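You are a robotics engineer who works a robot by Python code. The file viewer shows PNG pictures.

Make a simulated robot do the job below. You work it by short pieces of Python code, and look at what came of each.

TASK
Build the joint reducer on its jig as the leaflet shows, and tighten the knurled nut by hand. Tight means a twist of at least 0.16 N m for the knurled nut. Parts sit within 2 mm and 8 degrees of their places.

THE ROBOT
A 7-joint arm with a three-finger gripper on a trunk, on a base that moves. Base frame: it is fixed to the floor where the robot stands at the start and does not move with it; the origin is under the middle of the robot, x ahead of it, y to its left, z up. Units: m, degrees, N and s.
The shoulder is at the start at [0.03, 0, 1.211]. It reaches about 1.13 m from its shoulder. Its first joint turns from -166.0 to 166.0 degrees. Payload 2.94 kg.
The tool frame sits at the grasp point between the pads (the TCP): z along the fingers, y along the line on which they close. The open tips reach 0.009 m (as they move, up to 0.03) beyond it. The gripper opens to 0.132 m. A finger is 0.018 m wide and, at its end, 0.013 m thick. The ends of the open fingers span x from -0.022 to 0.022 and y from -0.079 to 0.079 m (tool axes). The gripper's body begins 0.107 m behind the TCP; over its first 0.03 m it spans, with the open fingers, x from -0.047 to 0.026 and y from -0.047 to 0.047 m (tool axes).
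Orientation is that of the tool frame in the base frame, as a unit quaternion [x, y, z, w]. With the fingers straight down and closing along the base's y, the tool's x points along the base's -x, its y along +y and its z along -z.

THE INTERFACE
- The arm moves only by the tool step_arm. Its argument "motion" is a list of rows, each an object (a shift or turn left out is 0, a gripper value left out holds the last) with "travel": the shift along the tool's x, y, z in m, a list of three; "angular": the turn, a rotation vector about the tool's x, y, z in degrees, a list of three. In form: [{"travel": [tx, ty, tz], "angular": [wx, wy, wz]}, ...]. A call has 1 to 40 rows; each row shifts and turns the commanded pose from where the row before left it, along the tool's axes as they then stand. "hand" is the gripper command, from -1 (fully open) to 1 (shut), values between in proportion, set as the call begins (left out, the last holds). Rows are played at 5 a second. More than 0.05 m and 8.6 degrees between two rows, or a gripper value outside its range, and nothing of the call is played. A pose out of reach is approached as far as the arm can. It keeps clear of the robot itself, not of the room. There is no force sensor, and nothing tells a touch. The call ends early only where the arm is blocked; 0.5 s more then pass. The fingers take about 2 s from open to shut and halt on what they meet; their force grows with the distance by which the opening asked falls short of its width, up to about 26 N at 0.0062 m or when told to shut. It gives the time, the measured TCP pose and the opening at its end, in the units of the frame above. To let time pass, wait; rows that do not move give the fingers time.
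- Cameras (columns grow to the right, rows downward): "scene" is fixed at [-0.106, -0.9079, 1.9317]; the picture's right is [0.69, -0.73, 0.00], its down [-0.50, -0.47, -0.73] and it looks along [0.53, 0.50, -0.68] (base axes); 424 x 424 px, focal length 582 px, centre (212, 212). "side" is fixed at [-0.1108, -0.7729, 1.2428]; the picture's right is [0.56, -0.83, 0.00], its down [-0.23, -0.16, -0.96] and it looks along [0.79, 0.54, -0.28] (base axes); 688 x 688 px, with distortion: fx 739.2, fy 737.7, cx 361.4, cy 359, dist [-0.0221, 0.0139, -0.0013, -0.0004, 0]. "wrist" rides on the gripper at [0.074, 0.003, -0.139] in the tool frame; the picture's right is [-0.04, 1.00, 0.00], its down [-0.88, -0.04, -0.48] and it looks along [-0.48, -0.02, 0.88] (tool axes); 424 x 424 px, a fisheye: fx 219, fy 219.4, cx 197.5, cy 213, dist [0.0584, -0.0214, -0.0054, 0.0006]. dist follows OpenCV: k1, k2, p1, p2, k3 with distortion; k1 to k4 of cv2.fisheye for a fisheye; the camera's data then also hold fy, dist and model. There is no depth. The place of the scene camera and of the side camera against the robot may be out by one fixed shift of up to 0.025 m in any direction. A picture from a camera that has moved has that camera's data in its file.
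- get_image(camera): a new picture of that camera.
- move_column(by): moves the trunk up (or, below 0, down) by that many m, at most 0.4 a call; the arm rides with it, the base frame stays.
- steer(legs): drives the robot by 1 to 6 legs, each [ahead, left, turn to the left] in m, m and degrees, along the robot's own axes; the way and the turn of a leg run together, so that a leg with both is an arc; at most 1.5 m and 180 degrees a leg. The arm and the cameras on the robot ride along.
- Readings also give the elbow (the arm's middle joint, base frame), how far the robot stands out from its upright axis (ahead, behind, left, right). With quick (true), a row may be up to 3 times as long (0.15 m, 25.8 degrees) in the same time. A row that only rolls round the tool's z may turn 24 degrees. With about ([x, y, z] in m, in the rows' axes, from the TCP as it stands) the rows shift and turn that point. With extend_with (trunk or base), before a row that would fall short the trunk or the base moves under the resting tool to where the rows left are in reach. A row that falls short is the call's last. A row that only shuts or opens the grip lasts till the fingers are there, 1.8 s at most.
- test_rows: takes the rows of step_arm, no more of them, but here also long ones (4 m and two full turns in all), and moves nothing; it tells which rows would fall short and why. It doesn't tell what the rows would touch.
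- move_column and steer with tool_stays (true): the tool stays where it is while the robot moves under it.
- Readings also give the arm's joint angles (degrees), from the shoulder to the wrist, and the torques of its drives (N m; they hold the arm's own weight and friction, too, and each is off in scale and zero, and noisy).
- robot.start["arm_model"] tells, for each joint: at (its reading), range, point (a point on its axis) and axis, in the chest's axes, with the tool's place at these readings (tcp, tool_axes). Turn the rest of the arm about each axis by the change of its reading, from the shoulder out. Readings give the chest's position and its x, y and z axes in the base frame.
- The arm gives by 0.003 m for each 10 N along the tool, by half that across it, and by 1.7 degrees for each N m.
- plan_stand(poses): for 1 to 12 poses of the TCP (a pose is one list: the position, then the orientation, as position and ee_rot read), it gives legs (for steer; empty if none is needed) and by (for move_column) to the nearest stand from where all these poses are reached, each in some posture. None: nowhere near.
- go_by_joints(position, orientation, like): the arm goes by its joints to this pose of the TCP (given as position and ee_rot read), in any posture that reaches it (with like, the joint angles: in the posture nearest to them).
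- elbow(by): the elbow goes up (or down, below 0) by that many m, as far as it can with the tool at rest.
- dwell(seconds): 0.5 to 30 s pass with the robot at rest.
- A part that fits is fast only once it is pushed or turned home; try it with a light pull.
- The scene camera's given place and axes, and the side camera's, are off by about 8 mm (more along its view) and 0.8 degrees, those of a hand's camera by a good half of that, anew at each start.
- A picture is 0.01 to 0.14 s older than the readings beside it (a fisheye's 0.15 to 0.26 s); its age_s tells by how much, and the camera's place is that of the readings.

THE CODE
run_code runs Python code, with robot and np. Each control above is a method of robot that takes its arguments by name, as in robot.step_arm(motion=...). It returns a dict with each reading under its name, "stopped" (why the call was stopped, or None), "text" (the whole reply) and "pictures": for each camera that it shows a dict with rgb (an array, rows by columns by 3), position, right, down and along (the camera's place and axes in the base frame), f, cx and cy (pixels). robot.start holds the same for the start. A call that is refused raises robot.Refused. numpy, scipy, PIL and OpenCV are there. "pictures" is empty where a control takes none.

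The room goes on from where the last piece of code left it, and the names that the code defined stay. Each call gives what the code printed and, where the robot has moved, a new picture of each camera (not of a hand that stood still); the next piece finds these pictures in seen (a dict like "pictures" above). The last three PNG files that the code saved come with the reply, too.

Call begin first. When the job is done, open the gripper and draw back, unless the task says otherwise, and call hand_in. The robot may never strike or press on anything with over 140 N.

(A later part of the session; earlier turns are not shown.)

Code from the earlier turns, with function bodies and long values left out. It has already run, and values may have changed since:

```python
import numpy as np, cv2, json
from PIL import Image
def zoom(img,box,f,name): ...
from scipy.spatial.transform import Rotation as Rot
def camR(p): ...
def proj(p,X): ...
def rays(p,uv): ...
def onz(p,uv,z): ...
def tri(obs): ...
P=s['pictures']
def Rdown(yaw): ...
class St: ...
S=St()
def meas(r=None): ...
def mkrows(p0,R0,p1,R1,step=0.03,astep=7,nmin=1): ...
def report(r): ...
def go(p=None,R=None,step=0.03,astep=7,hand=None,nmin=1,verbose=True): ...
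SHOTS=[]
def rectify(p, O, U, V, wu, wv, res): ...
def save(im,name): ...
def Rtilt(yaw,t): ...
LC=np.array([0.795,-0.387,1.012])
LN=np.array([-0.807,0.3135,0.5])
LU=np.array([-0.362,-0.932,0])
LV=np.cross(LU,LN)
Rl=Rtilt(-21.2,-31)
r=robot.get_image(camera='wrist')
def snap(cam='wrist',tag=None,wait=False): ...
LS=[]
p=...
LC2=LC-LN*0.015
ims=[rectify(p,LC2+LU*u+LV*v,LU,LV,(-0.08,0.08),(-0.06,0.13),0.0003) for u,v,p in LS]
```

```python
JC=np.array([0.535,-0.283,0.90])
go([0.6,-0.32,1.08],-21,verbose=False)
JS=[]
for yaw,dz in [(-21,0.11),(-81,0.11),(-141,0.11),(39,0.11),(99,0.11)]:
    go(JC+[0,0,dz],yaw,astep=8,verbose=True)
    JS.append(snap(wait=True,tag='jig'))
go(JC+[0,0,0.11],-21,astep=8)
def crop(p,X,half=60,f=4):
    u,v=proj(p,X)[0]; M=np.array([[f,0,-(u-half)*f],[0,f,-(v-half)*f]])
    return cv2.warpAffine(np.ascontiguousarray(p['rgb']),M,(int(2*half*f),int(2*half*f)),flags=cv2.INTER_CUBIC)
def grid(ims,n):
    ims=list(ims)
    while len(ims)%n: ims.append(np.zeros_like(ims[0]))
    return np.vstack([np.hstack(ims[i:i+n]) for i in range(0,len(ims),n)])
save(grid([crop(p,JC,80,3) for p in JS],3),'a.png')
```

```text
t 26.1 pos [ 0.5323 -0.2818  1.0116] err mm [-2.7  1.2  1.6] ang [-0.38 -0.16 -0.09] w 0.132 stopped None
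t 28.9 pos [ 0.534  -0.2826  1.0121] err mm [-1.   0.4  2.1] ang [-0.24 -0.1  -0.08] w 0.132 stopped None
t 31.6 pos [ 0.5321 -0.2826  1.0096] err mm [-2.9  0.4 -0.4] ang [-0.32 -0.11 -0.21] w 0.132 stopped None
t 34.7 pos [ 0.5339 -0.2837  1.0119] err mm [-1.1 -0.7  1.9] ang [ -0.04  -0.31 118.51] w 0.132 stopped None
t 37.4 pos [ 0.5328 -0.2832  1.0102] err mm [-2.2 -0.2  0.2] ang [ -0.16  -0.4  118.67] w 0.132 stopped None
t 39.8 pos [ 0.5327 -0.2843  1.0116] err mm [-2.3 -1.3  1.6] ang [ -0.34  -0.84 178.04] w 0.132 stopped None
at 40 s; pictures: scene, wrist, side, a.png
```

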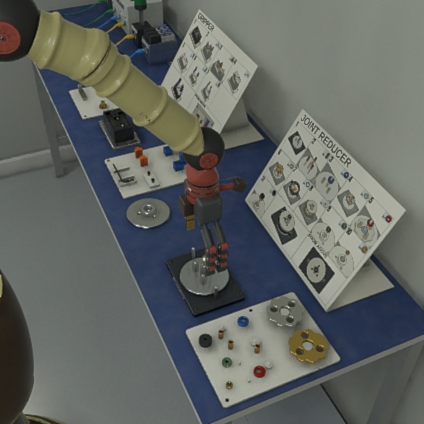

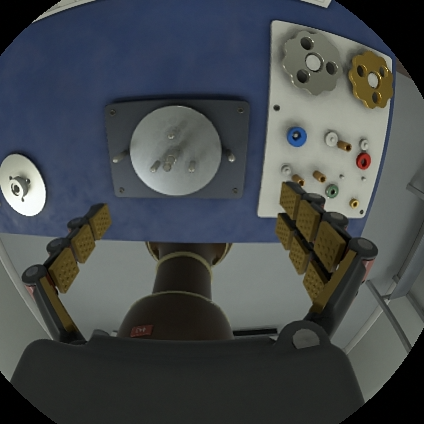

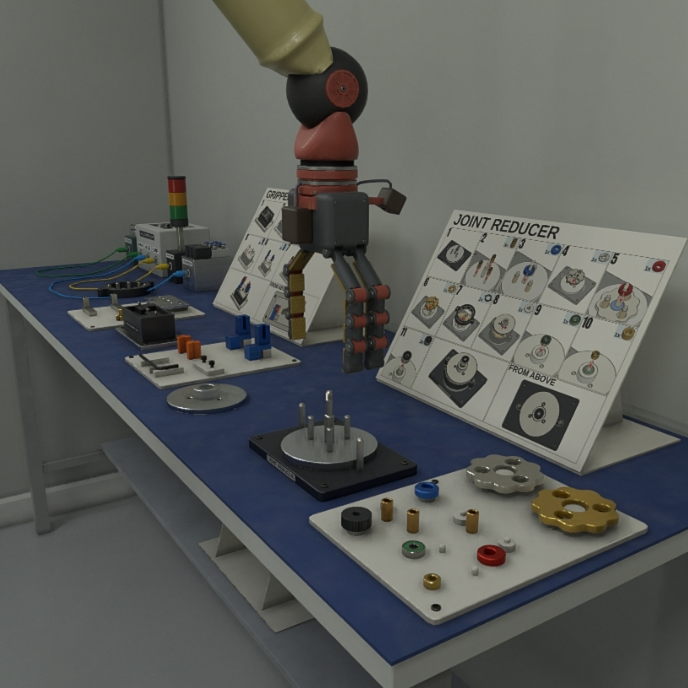

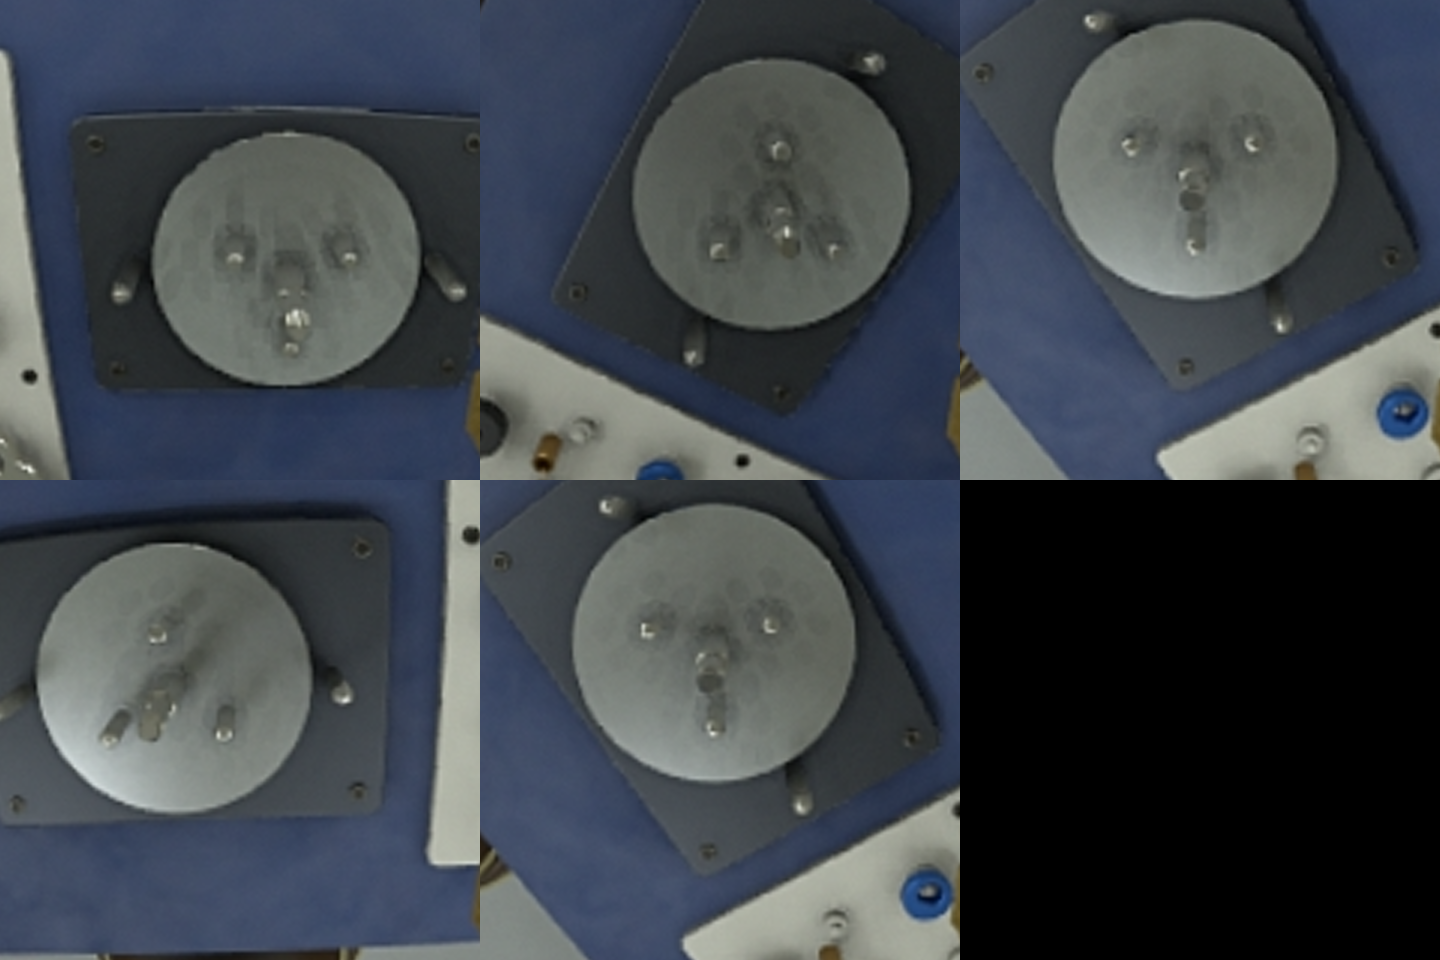

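```python
print(S.last['text']); print([k for k in S.last])
def yawof(R): return np.degrees(np.arctan2(-R[1,0],-R[0,0]))
S.p,S.R=meas(); print(yawof(S.R))
r=robot.dwell(seconds=0.5); S.last=r; S.p,S.R=meas(); print(S.p,yawof(S.R))
def go(p=None,R=None,step=0.03,astep=8,hand=None,nmin=1,verbose=True,settle=False):
    p=S.p.copy() if p is None else np.array(p,float); R=S.R.copy() if R is None else R
    if np.isscalar(R): R=Rdown(R)
    # yaw is kept within (-195, 135): go by a middle pose if the short way would cross the gap
    wrap=lambda y:(y+210)%360-210
    y0,y1=wrap(yawof(S.R)),wrap(yawof(R))
    if abs(y1-y0)>150:
        Rm=Rdown((y0+y1)/2); pm=(S.p+p)/2
        rows=mkrows(S.p,S.R,pm,Rm,step,astep)+mkrows(pm,Rm,p,R,step,astep)
    else: rows=mkrows(S.p,S.R,p,R,step,astep,nmin)
    for i in range(0,len(rows),40):
        kw={} if hand is None else {'hand':float(hand)}
        r=robot.step_arm(motion=rows[i:i+40],**kw); S.last=r
        if r['stopped'] or 'short' in r['text']:
            print('STOPPED/SHORT',r['text']); S.p,S.R=meas(r); raise RuntimeError('stopped')
    if hand is not None: S.hand=hand
    S.p=p; S.R=R
    if settle: S.last=r=robot.dwell(seconds=0.5)
    pm,Rm=meas(r)
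    if np.linalg.norm(pm-p)>0.012 or Rot.from_matrix(Rm@R.T).magnitude()>0.06:
        print('DEVIATION',r['text']); report(r); raise RuntimeError('deviation')
    if verbose: report(r)
    return r
go(JC+[0,0,0.11],-111,settle=True)
go(JC+[0,0,0.11],-21,settle=True)
```

```text
time: 39.8
position: [0.5327, -0.2843, 1.0116]
ee_rot: [0.98, -0.199, 0.001, -0.005]
grip_width: 0.132
joint angles: [29.9, 19.8, 27.4, 91.4, 1.0, 41.2, 172.4]
joint torques: [2.96, -22.41, -16.55, -11.4, 0.22, -0.06, -0.21]
elbow: [0.2638, -0.1349, 1.5624]
out of reach, approached as far as the arm can: row 8 (row 8: joint 7 at its end (1 is at the shoulder); short by 0.0 m and 4.0 degrees)
joints allow a turn about the tool's z of: [0.0, -340.0]
trunk travel left (down, up): [-0.297, 0.243]
robot x, y, heading: [0.0011, 0.0057, -0.0]
stands out: [0.623, 0.27, 0.27, 0.374]
chest position: [0.0054, -0.0021, 1.2325]
chest axes: [[1.0, 0.0, -0.0044], [0.0, 1.0, 0.0014], [0.0044, -0.0014, 1.0]]
['stopped', 'text', 'time', 'position', 'ee_rot', 'grip_width', 'joint angles', 'joint torques', 'elbow', 'out of reach, approached as far as the arm can', "joints allow a turn about the tool's z of", 'trunk travel left (down, up)', 'robot x, y, heading', 'stands out', 'chest position', 'chest axes', 'pictures']
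157.04304469346243
[ 0.5332 -0.2843  1.0119] 157.15477974686712
t 43.7 pos [ 0.5345 -0.2823  1.0103] err mm [-0.5  0.7  0.3] ang [ 0.25  0.04 -0.44] w 0.132 stopped None
t 47.0 pos [ 0.5352 -0.2829  1.007 ] err mm [ 0.2  0.1 -3. ] ang [-0.02 -0.11 -0.09] w 0.132 stopped None
at 47 s; pictures: scene, wrist, side
```

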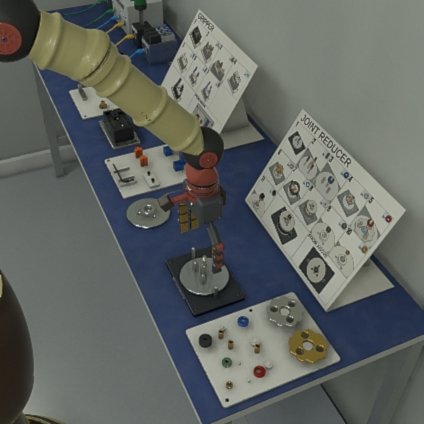

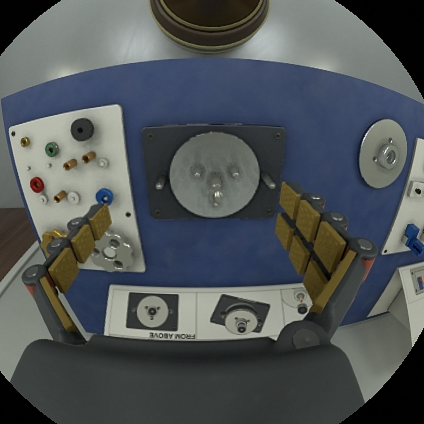

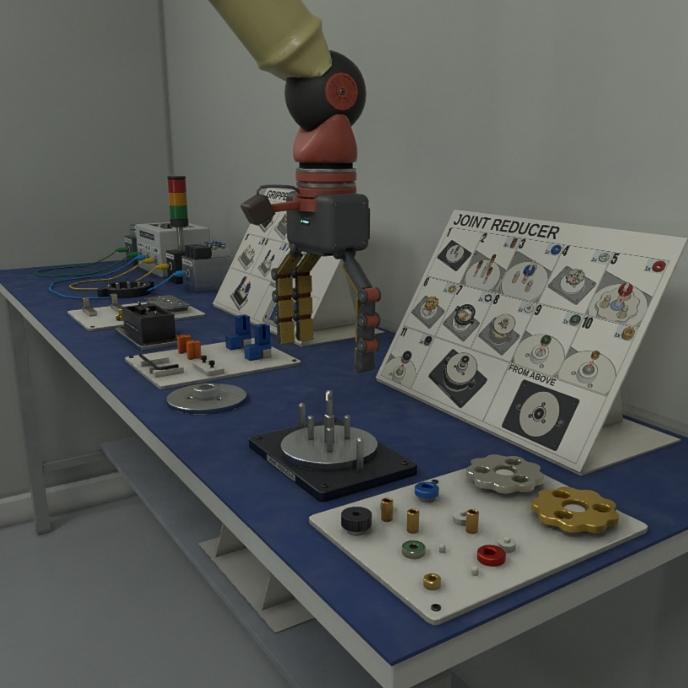

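```python
CS=[]
def Rt(yaw,ty=0,tx=0): return Rdown(yaw)@Rot.from_euler('yx',[ty,tx],degrees=True).as_matrix()
TC=np.array([0.475,-0.49,0.88])
plan=[(JC+[0,0,0.085],Rt(-21)),(JC+[0.0,0,0.085],Rt(24)),(JC+[0.0,0,0.085],Rt(69)),(JC+[0.0,0,0.085],Rt(114)),
 (JC+[-0.03,-0.05,0.09],Rt(69,20)),(JC+[0.0,-0.0,0.09],Rt(-21,25)),(JC+[0.0,-0.0,0.09],Rt(-66)),(JC+[0.0,-0.0,0.09],Rt(-111)),(JC+[0.0,-0.0,0.09],Rt(-156)),
 (JC+[-0.04,-0.1,0.09],Rt(-111,-20)),(JC+[-0.02,-0.1,0.09],Rt(-21,-25)),(JC+[-0.02,-0.1,0.10],Rt(-21,0,20)),(JC+[-0.02,-0.1,0.10],Rt(-21,0,-20)),
 (TC+[0,0,0.08],Rt(-21)),(TC+[0,0,0.08],Rt(24)),(TC+[0,0,0.08],Rt(69)),(TC+[0,0,0.08],Rt(-66)),(TC+[0,0,0.08],Rt(-111)),(TC+[0,0,0.08],Rt(-170)),(TC+[0,0,0.16],Rt(-21))]
for p_,R_ in plan:
    go(p_,R_,settle=True); CS.append(snap(tag='cal'))
save(grid([p['rgb'] for p in CS[:12]],4),'a.png'); save(grid([p['rgb'] for p in CS[12:]],4),'b.png')
```

```text
t 48.2 pos [ 0.535  -0.2817  0.9838] err mm [ 0.   1.3 -1.2] ang [ 0.    0.   -0.09] w 0.132 stopped None
t 50.5 pos [ 0.5359 -0.2833  0.9834] err mm [ 0.9 -0.3 -1.6] ang [ 0.09  0.14 -0.1 ] w 0.132 stopped None
t 52.6 pos [ 0.5349 -0.2825  0.9833] err mm [-0.1  0.5 -1.7] ang [-0.04  0.25 -0.19] w 0.132 stopped None
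t 54.6 pos [ 0.5344 -0.2817  0.9836] err mm [-0.6  1.3 -1.4] ang [ 0.03  0.25 -0.08] w 0.132 stopped None
t 56.9 pos [ 0.5057 -0.3327  0.9892] err mm [ 0.7  0.3 -0.8] ang [ 0.07 -0.25 -0.07] w 0.132 stopped None
t 60.3 pos [ 0.5346 -0.2828  0.9872] err mm [-0.4  0.2 -2.8] ang [ 0.07 -0.11  0.08] w 0.132 stopped None
t 62.7 pos [ 0.5346 -0.2827  0.9883] err mm [-0.4  0.3 -1.7] ang [ 0.32  0.07 -0.01] w 0.132 stopped None
t 64.9 pos [ 0.5339 -0.2812  0.9882] err mm [-1.1  1.8 -1.8] ang [0.25 0.04 0.32] w 0.132 stopped None
t 66.9 pos [ 0.5344 -0.283   0.9902] err mm [-0.6  0.   0.2] ang [ 0.25 -0.06  0.13] w 0.132 stopped None
t 69.3 pos [ 0.4942 -0.3811  0.9881] err mm [-0.8  1.9 -1.9] ang [ 0.19 -0.03 -0.11] w 0.132 stopped None
t 73.5 pos [ 0.5144 -0.3829  0.9881] err mm [-0.6  0.1 -1.9] ang [-0.08 -0.12 -0.02] w 0.132 stopped None
t 75.4 pos [ 0.5146 -0.3837  0.9983] err mm [-0.4 -0.7 -1.7] ang [0.02 0.28 0.  ] w 0.132 stopped None
t 77.3 pos [ 0.5135 -0.3852  0.9995] err mm [-1.5 -2.2 -0.5] ang [-0.04  0.21 -0.04] w 0.132 stopped None
t 79.5 pos [ 0.4736 -0.4882  0.956 ] err mm [-1.4  1.8 -4. ] ang [-0.04 -0.23  0.02] w 0.132 stopped None
t 81.7 pos [ 0.4733 -0.4896  0.9568] err mm [-1.7  0.4 -3.2] ang [ 0.14 -0.09  0.01] w 0.132 stopped None
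t 83.7 pos [ 0.4737 -0.4901  0.957 ] err mm [-1.3 -0.1 -3. ] ang [ 0.19  0.13 -0.35] w 0.132 stopped None
t 88.9 pos [ 0.4743 -0.4899  0.9584] err mm [-0.7  0.1 -1.6] ang [0.   0.   0.08] w 0.132 stopped None
t 91.0 pos [ 0.474  -0.4904  0.9573] err mm [-1.  -0.4 -2.7] ang [ 0.    0.   -0.19] w 0.132 stopped None
t 93.6 pos [ 0.4752 -0.4892  0.957 ] err mm [ 0.2  0.8 -3. ] ang [ 0.23  0.02 -0.02] w 0.132 stopped None
t 98.3 pos [ 0.4748 -0.4913  1.0389] err mm [-0.2 -1.3 -1.1] ang [0.25 0.07 0.02] w 0.132 stopped None
at 98 s; pictures: scene, wrist, side, a.png, b.png
```

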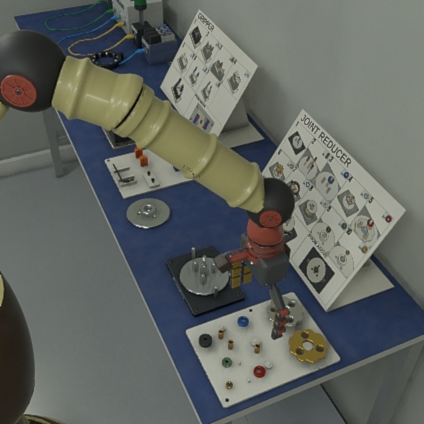

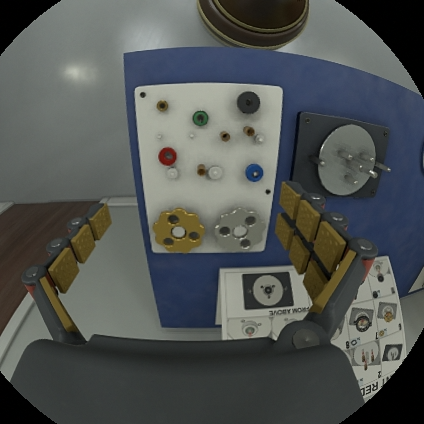

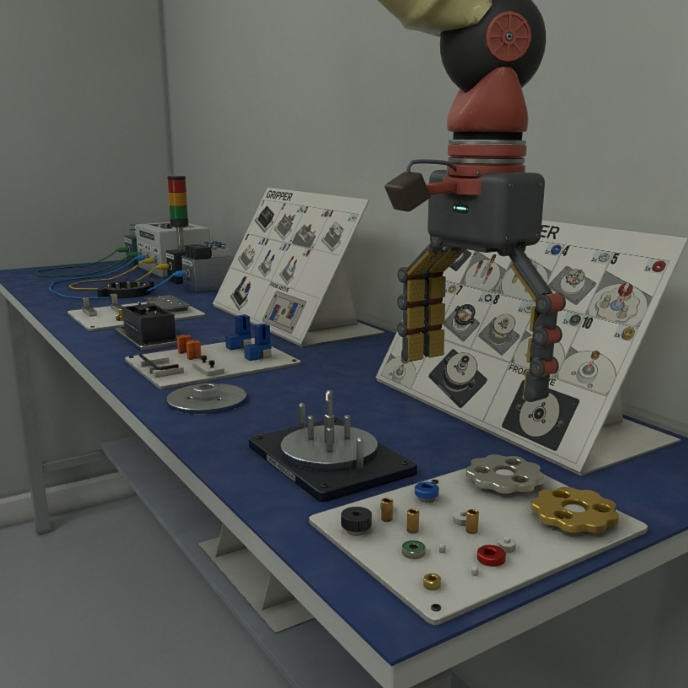

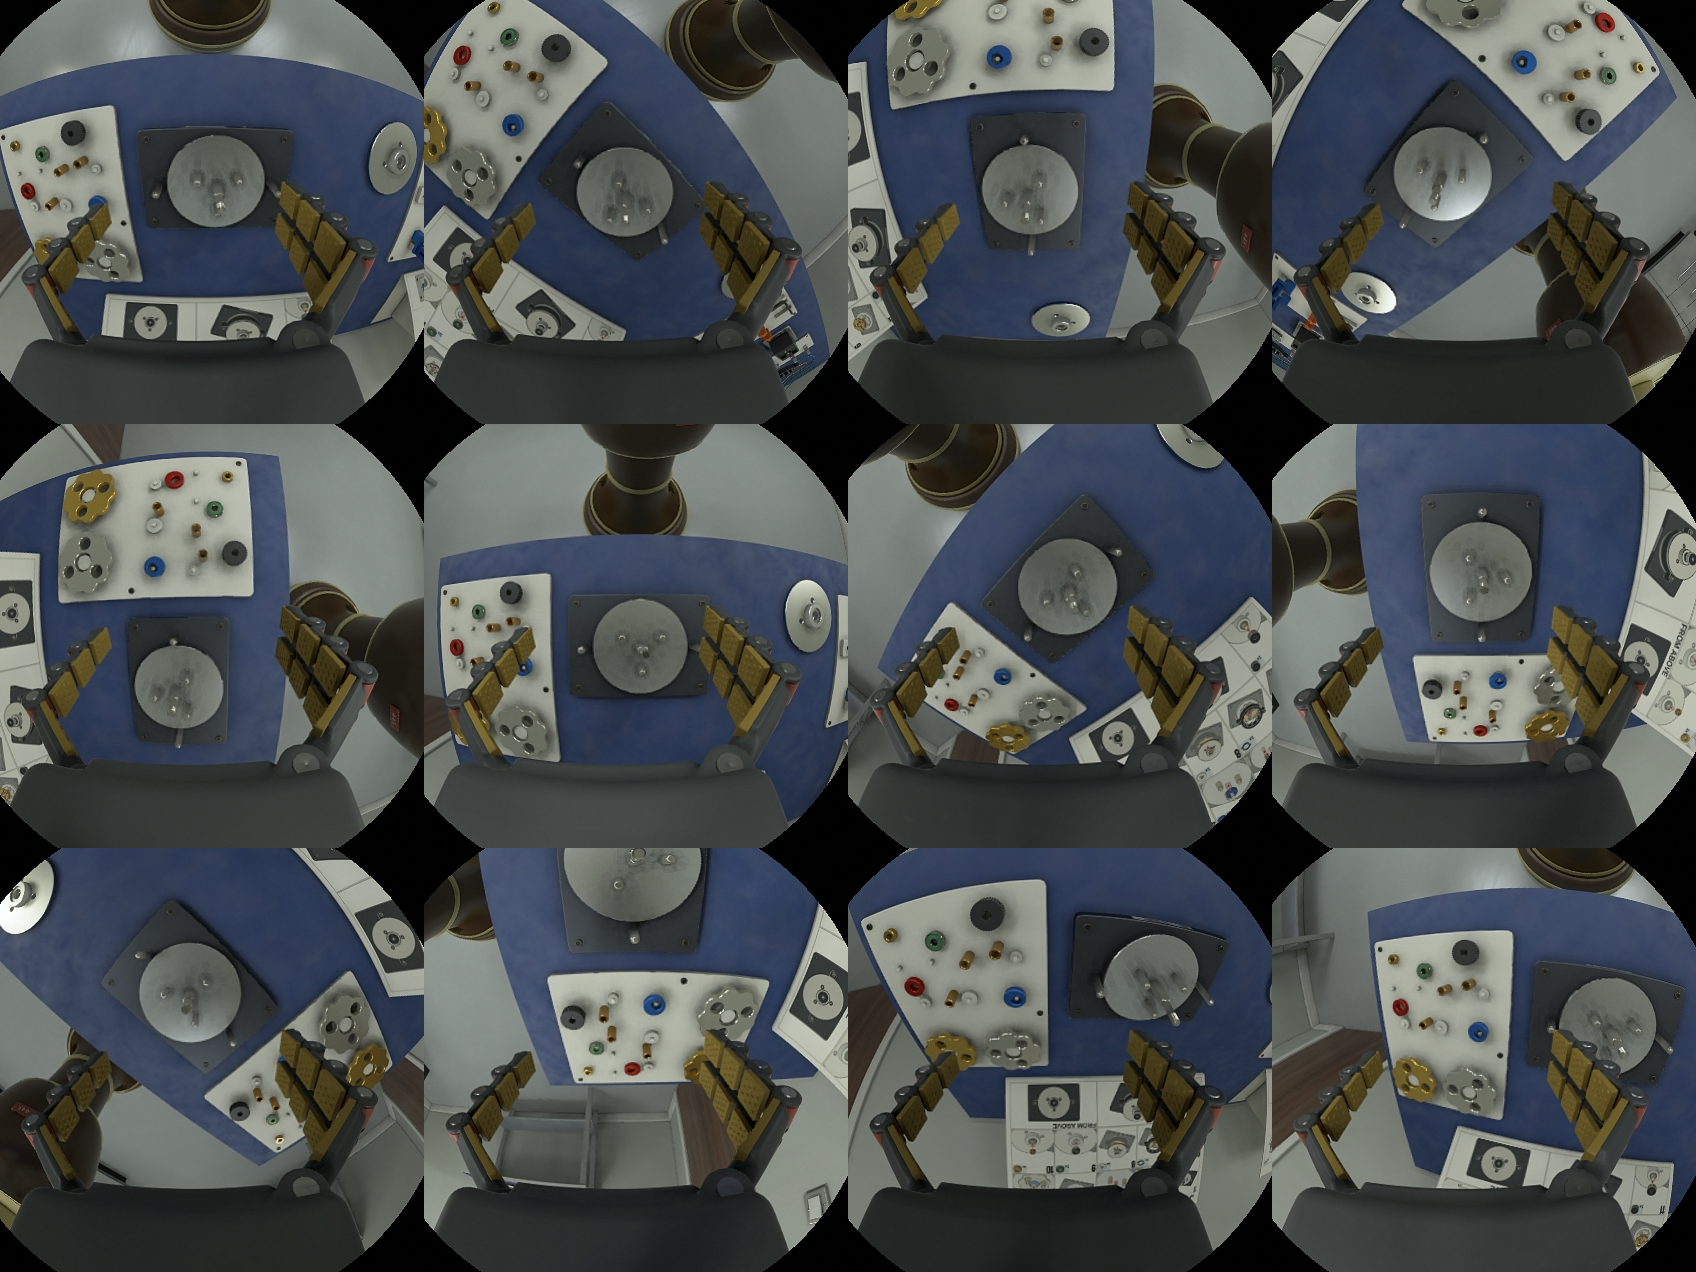

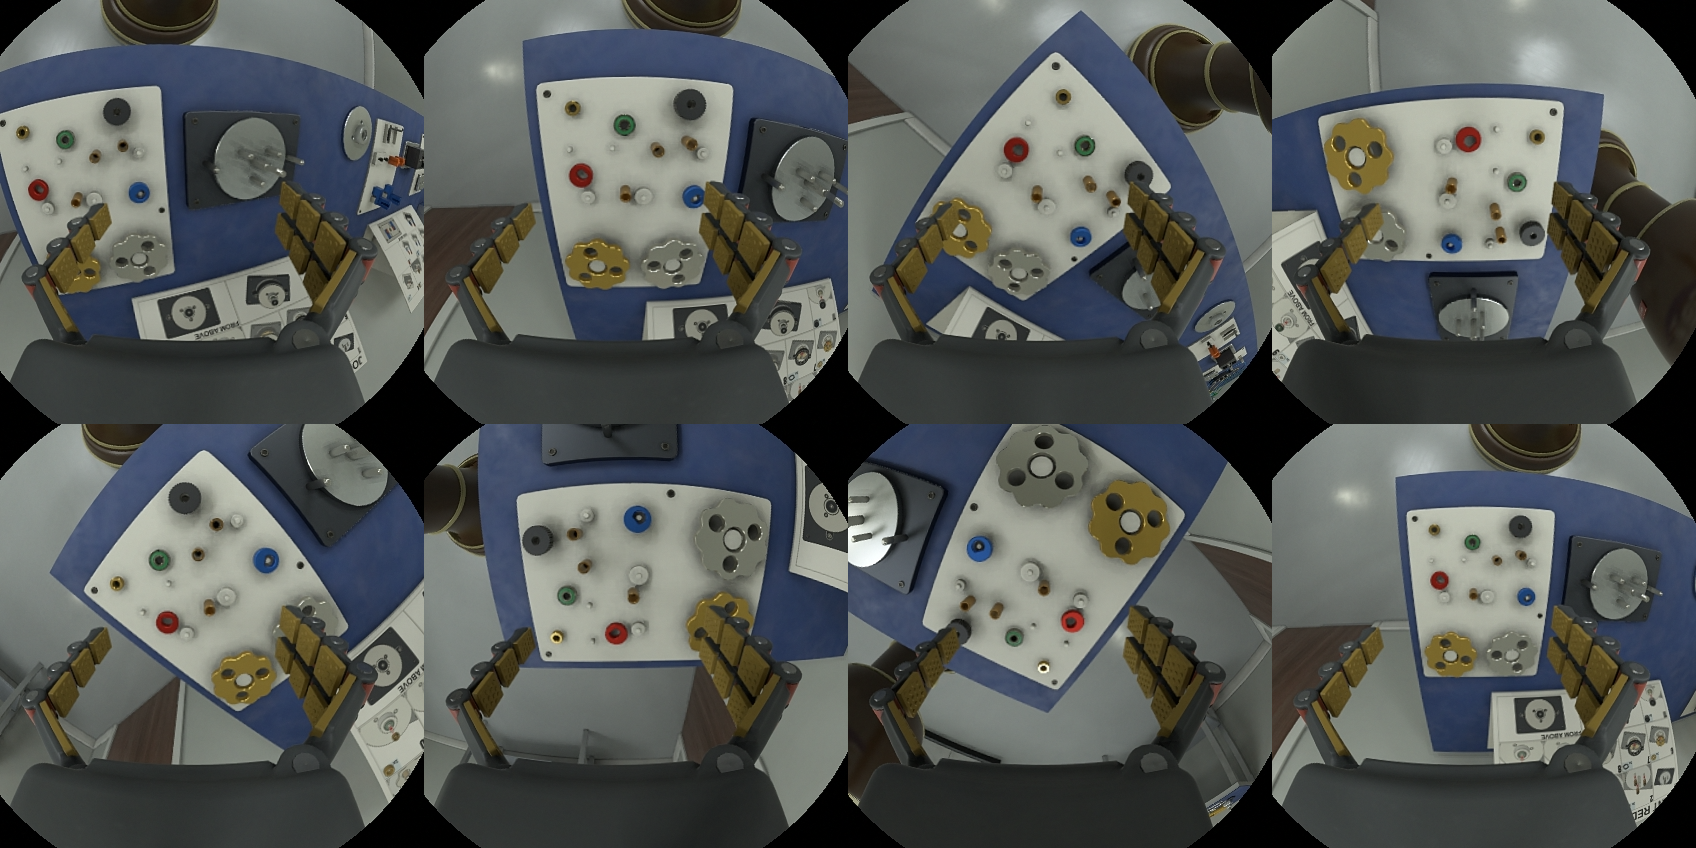

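```python
from scipy.optimize import least_squares
def T_(R,p): T=np.eye(4); T[:3,:3]=R; T[:3,3]=p; return T
def orth(R): U,_,V=np.linalg.svd(R); return U@V
def camT(p): return T_(orth(camR(p).T),p['position'])
def toolT(p): return T_(Rot.from_quat(p['q']).as_matrix(),p['tcp'])
def dT(x): return T_(Rot.from_rotvec(x[3:6]).as_matrix(),x[:3])
def withT(p,T):
    q=dict(p); q['position']=T[:3,3].copy(); q['right'],q['down'],q['along']=T[:3,0].copy(),T[:3,1].copy(),T[:3,2].copy(); return q
HE=[np.linalg.inv(toolT(p))@camT(p) for p in CS]
print(np.std([h[:3,3] for h in HE],0))
HE0=T_(Rot.from_matrix([h[:3,:3] for h in HE]).mean().as_matrix(),np.mean([h[:3,3] for h in HE],0)); print(HE0)
O={0:dict(B=(127,225),Jft=(147,137),Jff=(285,138),Jbt=(154,218)),1:dict(B=(94,159),Jft=(185,110),Jbt=(124,181),Jbf=(209,253)),
2:dict(B=(125,86),Jbt=(131,126),Jft=(228,124),Jbf=(147,241),Jff=(226,243)),3:dict(A=(381,69),B=(210,58),Jbt=(183,92),Jft=(251,159),Jff=(163,240),Jbf=(100,191),C=(405,97)),
4:dict(A=(238,40),B=(131,167),C=(278,32)),13:dict(A=(123,94),C=(99,41)),14:dict(A=(208,66),B=(226,259),C=(233,11)),15:dict(A=(281,112),B=(157,255),C=(332,95)),
16:dict(A=(94,166),B=(300,141),C=(50,149),Jft=(264,28)),17:dict(A=(123,230),B=(247,69),Jft=(128,27),Jbt=(243,22)),18:dict(A=(206,259),B=(126,83),C=(199,288),Jbt=(86,68),Jft=(54,159)),
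19:dict(A=(143,95),B=(267,191),C=(124,53),Jft=(307,122),Jff=(387,129),Jbt=(303,186)),9:dict(B=(260,133),Jft=(155,93),Jbt=(261,94)),8:dict(Jbf=(171,63),Jff=(110,133),Jft=(206,217),Jbt=(269,158)),
7:dict(Jff=(161,78),Jbf=(256,80),Jft=(167,210),Jbt=(251,213),B=(249,238))}
names=['A','B','C','Jft','Jff','Jbt','Jbf']
X0=np.array([tri([(CS[i],O[i][n]) for i in O if n in O[i]])[0] for n in names])
def res(x):
    D=dT(x[:6]); X=x[6:].reshape(-1,3); out=[]
    for i in O:
        q=withT(CS[i],camT(CS[i])@D)
        for n,uv in O[i].items(): out+=list(proj(q,X[names.index(n)])[0]-uv)
    return np.array(out)
sol=least_squares(res,np.r_[np.zeros(6),X0.ravel()],loss='soft_l1',x_scale=0.001)
print(sol.x[:3]*1000,np.degrees(sol.x[3:6]),np.std(sol.fun)); PT=dict(zip(names,sol.x[6:].reshape(-1,3))); print(PT)
DHE=dT(sol.x[:6]); print(HE0@DHE)
def cal(p): return withT(p,camT(p)@DHE)
ex=np.array([1.,0,0]); ey=np.array([0,1.,0]); ez=np.array([0,0,1.])
JC0=np.mean([PT[n] for n in names[3:]],0); v=(PT['Jff']+PT['Jbf']-PT['Jft']-PT['Jbt'])/2; u=(PT['Jbt']+PT['Jbf']-PT['Jft']-PT['Jff'])/2
print(JC0,np.linalg.norm(u),np.linalg.norm(v),np.degrees(np.arctan2(u[1],u[0])),np.degrees(np.arctan2(v[1],v[0]))-90)
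```

```text
[0.0006 0.0008 0.0007]
[[-0.0438 -0.8786 -0.4755  0.0739]
 [ 0.999  -0.0384 -0.0209  0.0035]
 [ 0.0001 -0.476   0.8795 -0.1388]
 [ 0.      0.      0.      1.    ]]
[ 5.2124 -1.7565  0.4469] [ 0.4699 -0.4207 -0.5402] 1.39180940617203
{'A': array([ 0.3628, -0.5193,  0.8673]), 'B': array([ 0.5662, -0.4073,  0.8651]), 'C': array([ 0.2952, -0.5196,  0.8613]), 'Jft': array([ 0.4781, -0.3184,  0.8692]), 'Jff': array([ 0.5388, -0.1669,  0.8663]), 'Jbt': array([ 0.5798, -0.3612,  0.8691]), 'Jbf': array([ 0.6404, -0.2108,  0.8666])}
[[-0.0389 -0.8829 -0.468   0.075 ]
 [ 0.9992 -0.0292 -0.028   0.0088]
 [ 0.011  -0.4687  0.8833 -0.1376]
 [ 0.      0.      0.      1.    ]]
[ 0.5593 -0.2643  0.8678] 0.11054313617077598 0.16267827400819704 -23.102457449336942 -21.899821157491516
at 98 s; pictures: none, as the robot has not moved
```

```python
im=CS[10]['rgb']
save(cv2.resize(im[20:230,200:400],None,fx=6,fy=6,interpolation=cv2.INTER_NEAREST),'a.png')
save(cv2.resize(im[20:230,0:210],None,fx=6,fy=6,interpolation=cv2.INTER_CUBIC),'b.png')
print(CS[0]['rgb'][170,108:135].T)
for p in CS[:6]: print(np.round(((np.linalg.inv(toolT(p))@camT(p))[:3,3]-HE0[:3,3])*1000,2), np.degrees(Rot.from_matrix((np.linalg.inv(toolT(p))@camT(p))[:3,:3]@HE0[:3,:3].T).as_rotvec()))
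import os; print(os.cpu_count())
```

```text
[[156 160 161 163 163 165 166 166 168 167 167 170 163 125  79  52  34  39  40  43  45  46  45  45  45  44  45]
 [158 162 164 167 167 167 168 169 171 170 169 173 167 128  84  58  43  50  51  54  56  57  56  57  56  55  56]
 [146 149 150 153 154 156 156 157 158 156 157 161 155 119  81  66  59  70  72  76  78  80  80  82  82  80  81]]
[ 0.24 -1.02  0.01] [-0.0616 -0.0789 -0.1202]
[ 1.06 -0.33 -0.26] [-0.0583 -0.0105 -0.0186]
[ 0.88 -0.3  -0.51] [ 0.0309 -0.1066  0.075 ]
[ 0.21 -0.13 -0.04] [-0.0079  0.0796  0.1388]
[-0.65  1.53  1.2 ] [0.1193 0.0401 0.0344]
[ 1.29  0.55 -0.56] [ 0.0725 -0.0512 -0.09  ]
2
at 98 s; pictures: a.png, b.png
```

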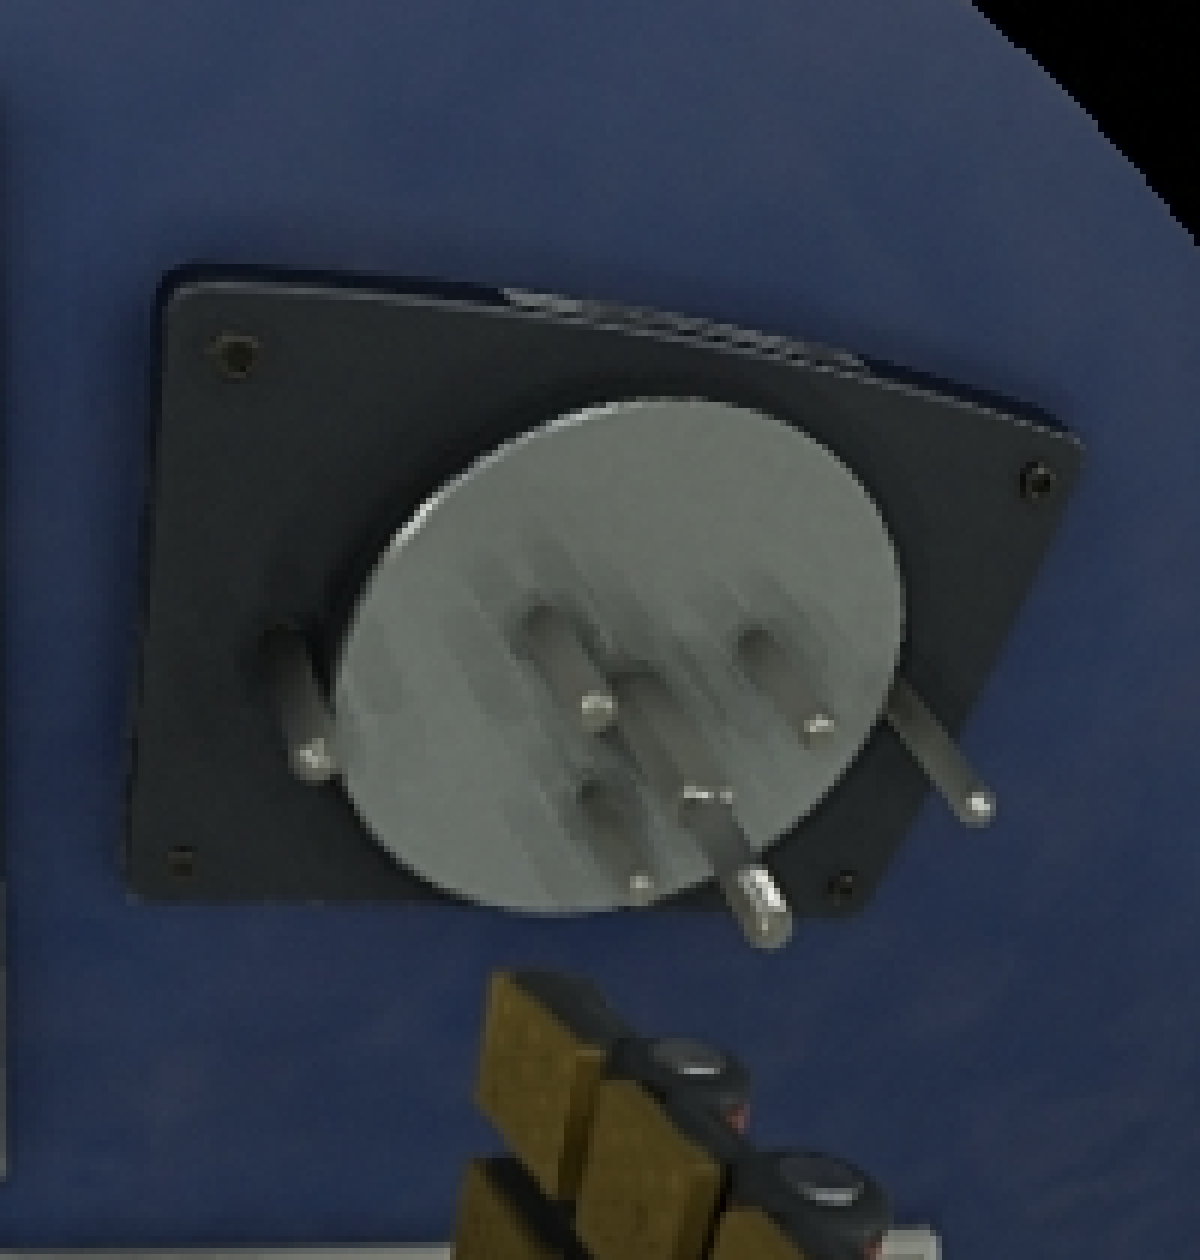

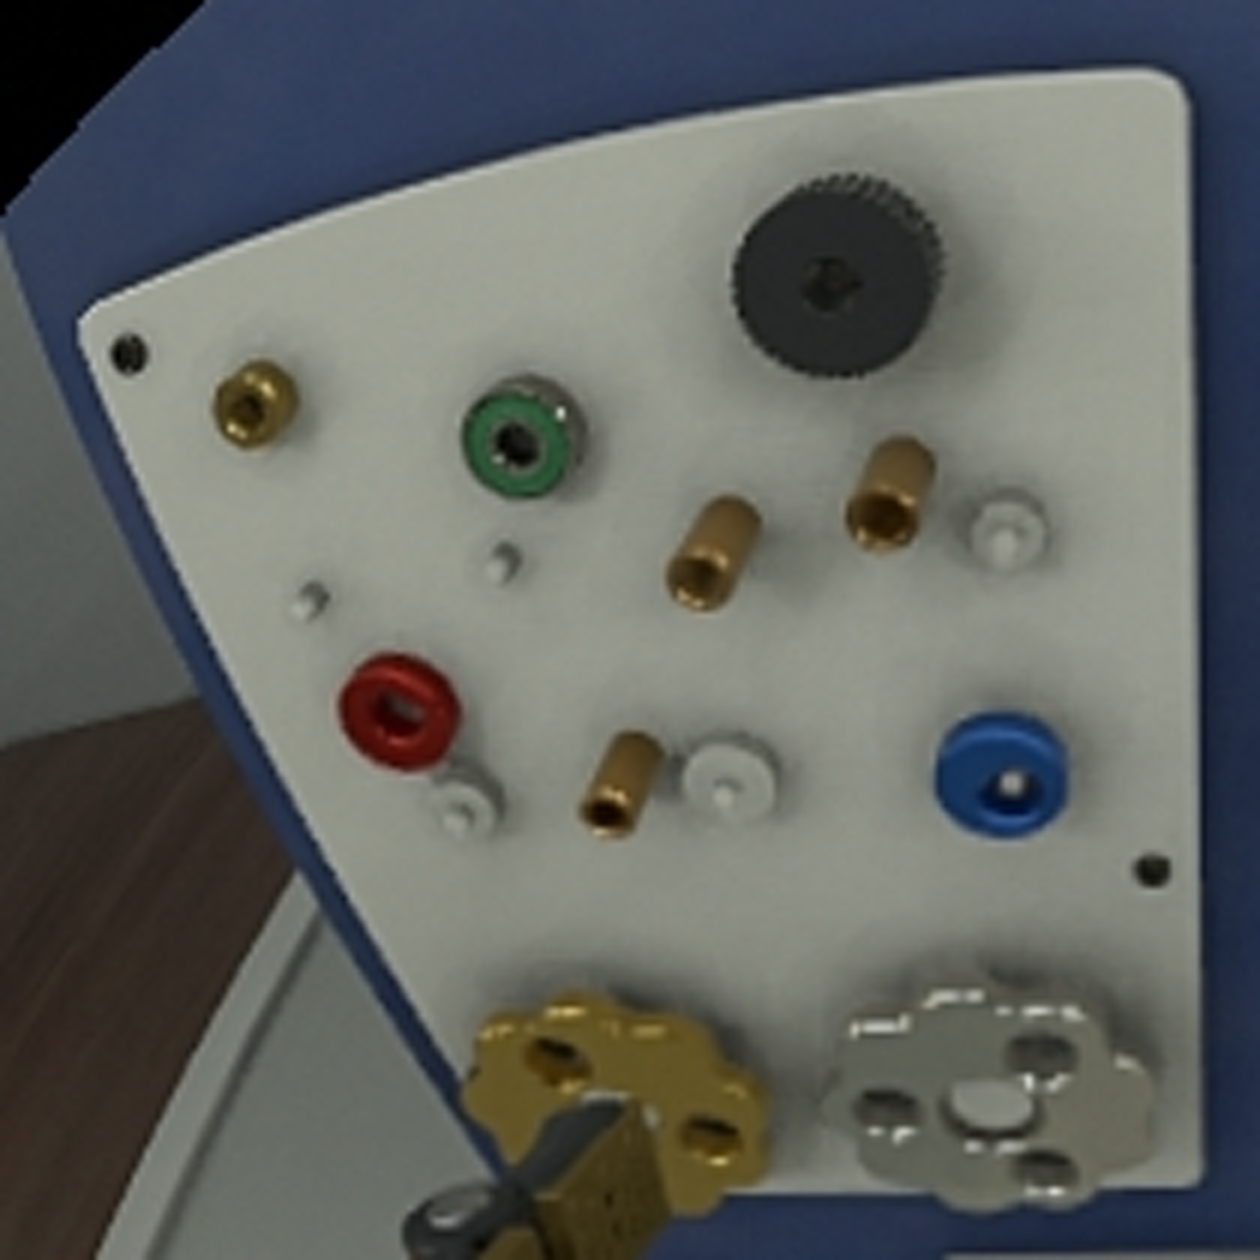

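```python
from scipy.ndimage import map_coordinates, gaussian_filter1d
# static mask of the open gripper
st=np.stack([p['rgb'].astype(float)/np.mean(p['rgb'][380:,100:300]) for p in CS+JS])
sd=st.std(0).mean(-1)
GM=cv2.dilate(cv2.morphologyEx((sd<0.22).astype(np.uint8),cv2.MORPH_OPEN,np.ones((3,3))),np.ones((9,9)))>0
yaw0=-22.3
TW=T_(Rot.from_euler('z',yaw0,degrees=True).as_matrix(),np.array([JC0[0],JC0[1],0.860]))  # world (bench) frame in base
TWi=np.linalg.inv(TW)
def toW(X): return (np.atleast_2d(X)-TW[:3,3])@TW[:3,:3]
for n in names: print(n,toW(PT[n]))
def wshot(p): return withT(p,TWi@camT(p)@DHE)
q=wshot(CS[19]); print('tray corners',onz(q,[(135,86),(282,86),(150,252),(265,252)],0.006))
q=wshot(CS[7]); print('jig',onz(q,[(151,68),(268,70),(158,218),(259,221)],0.009)); print('disc',onz(q,[(158,147),(260,147),(208,98),(208,194)],0.02))
q=wshot(CS[0]); print('leaf',onz(q,[(106,295),(250,296)],0.003))
ims=[rectify(wshot(CS[i]),(0,0,0.006),ey*-1,ex*-1,(-0.15,0.35),(-0.25,0.15),0.0007) for i in (19,4,7)]
save(grid(ims+[cv2.resize((GM*255).astype(np.uint8)[...,None].repeat(3,2),ims[0].shape[1::-1])],2),'a.png')
```

```text
A [[-0.0851 -0.3105  0.0073]]
B [[ 0.0606 -0.1296  0.0051]]
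C [[-0.1475 -0.3364  0.0013]]
Jft [[-0.0546 -0.0808  0.0092]]
Jff [[-0.0559  0.0824  0.0063]]
Jbt [[ 0.0557 -0.0818  0.0091]]
Jbf [[0.0548 0.0803 0.0066]]
tray corners [[-0.0998 -0.3209  0.006 ]
 [-0.0997 -0.1205  0.006 ]
 [ 0.1736 -0.327   0.006 ]
 [ 0.177  -0.1175  0.006 ]]
jig [[-0.0638  0.0956  0.009 ]
 [ 0.0663  0.0939  0.009 ]
 [-0.0687 -0.0927  0.009 ]
 [ 0.07   -0.0985  0.009 ]]
disc [[-0.0583  0.0051  0.02  ]
 [ 0.058   0.0049  0.02  ]
 [-0.0016  0.0581  0.02  ]
 [-0.0014 -0.0536  0.02  ]]
leaf [[ 0.2197 -0.1997  0.003 ]
 [ 0.2156  0.0677  0.003 ]]
at 98 s; pictures: a.png
```

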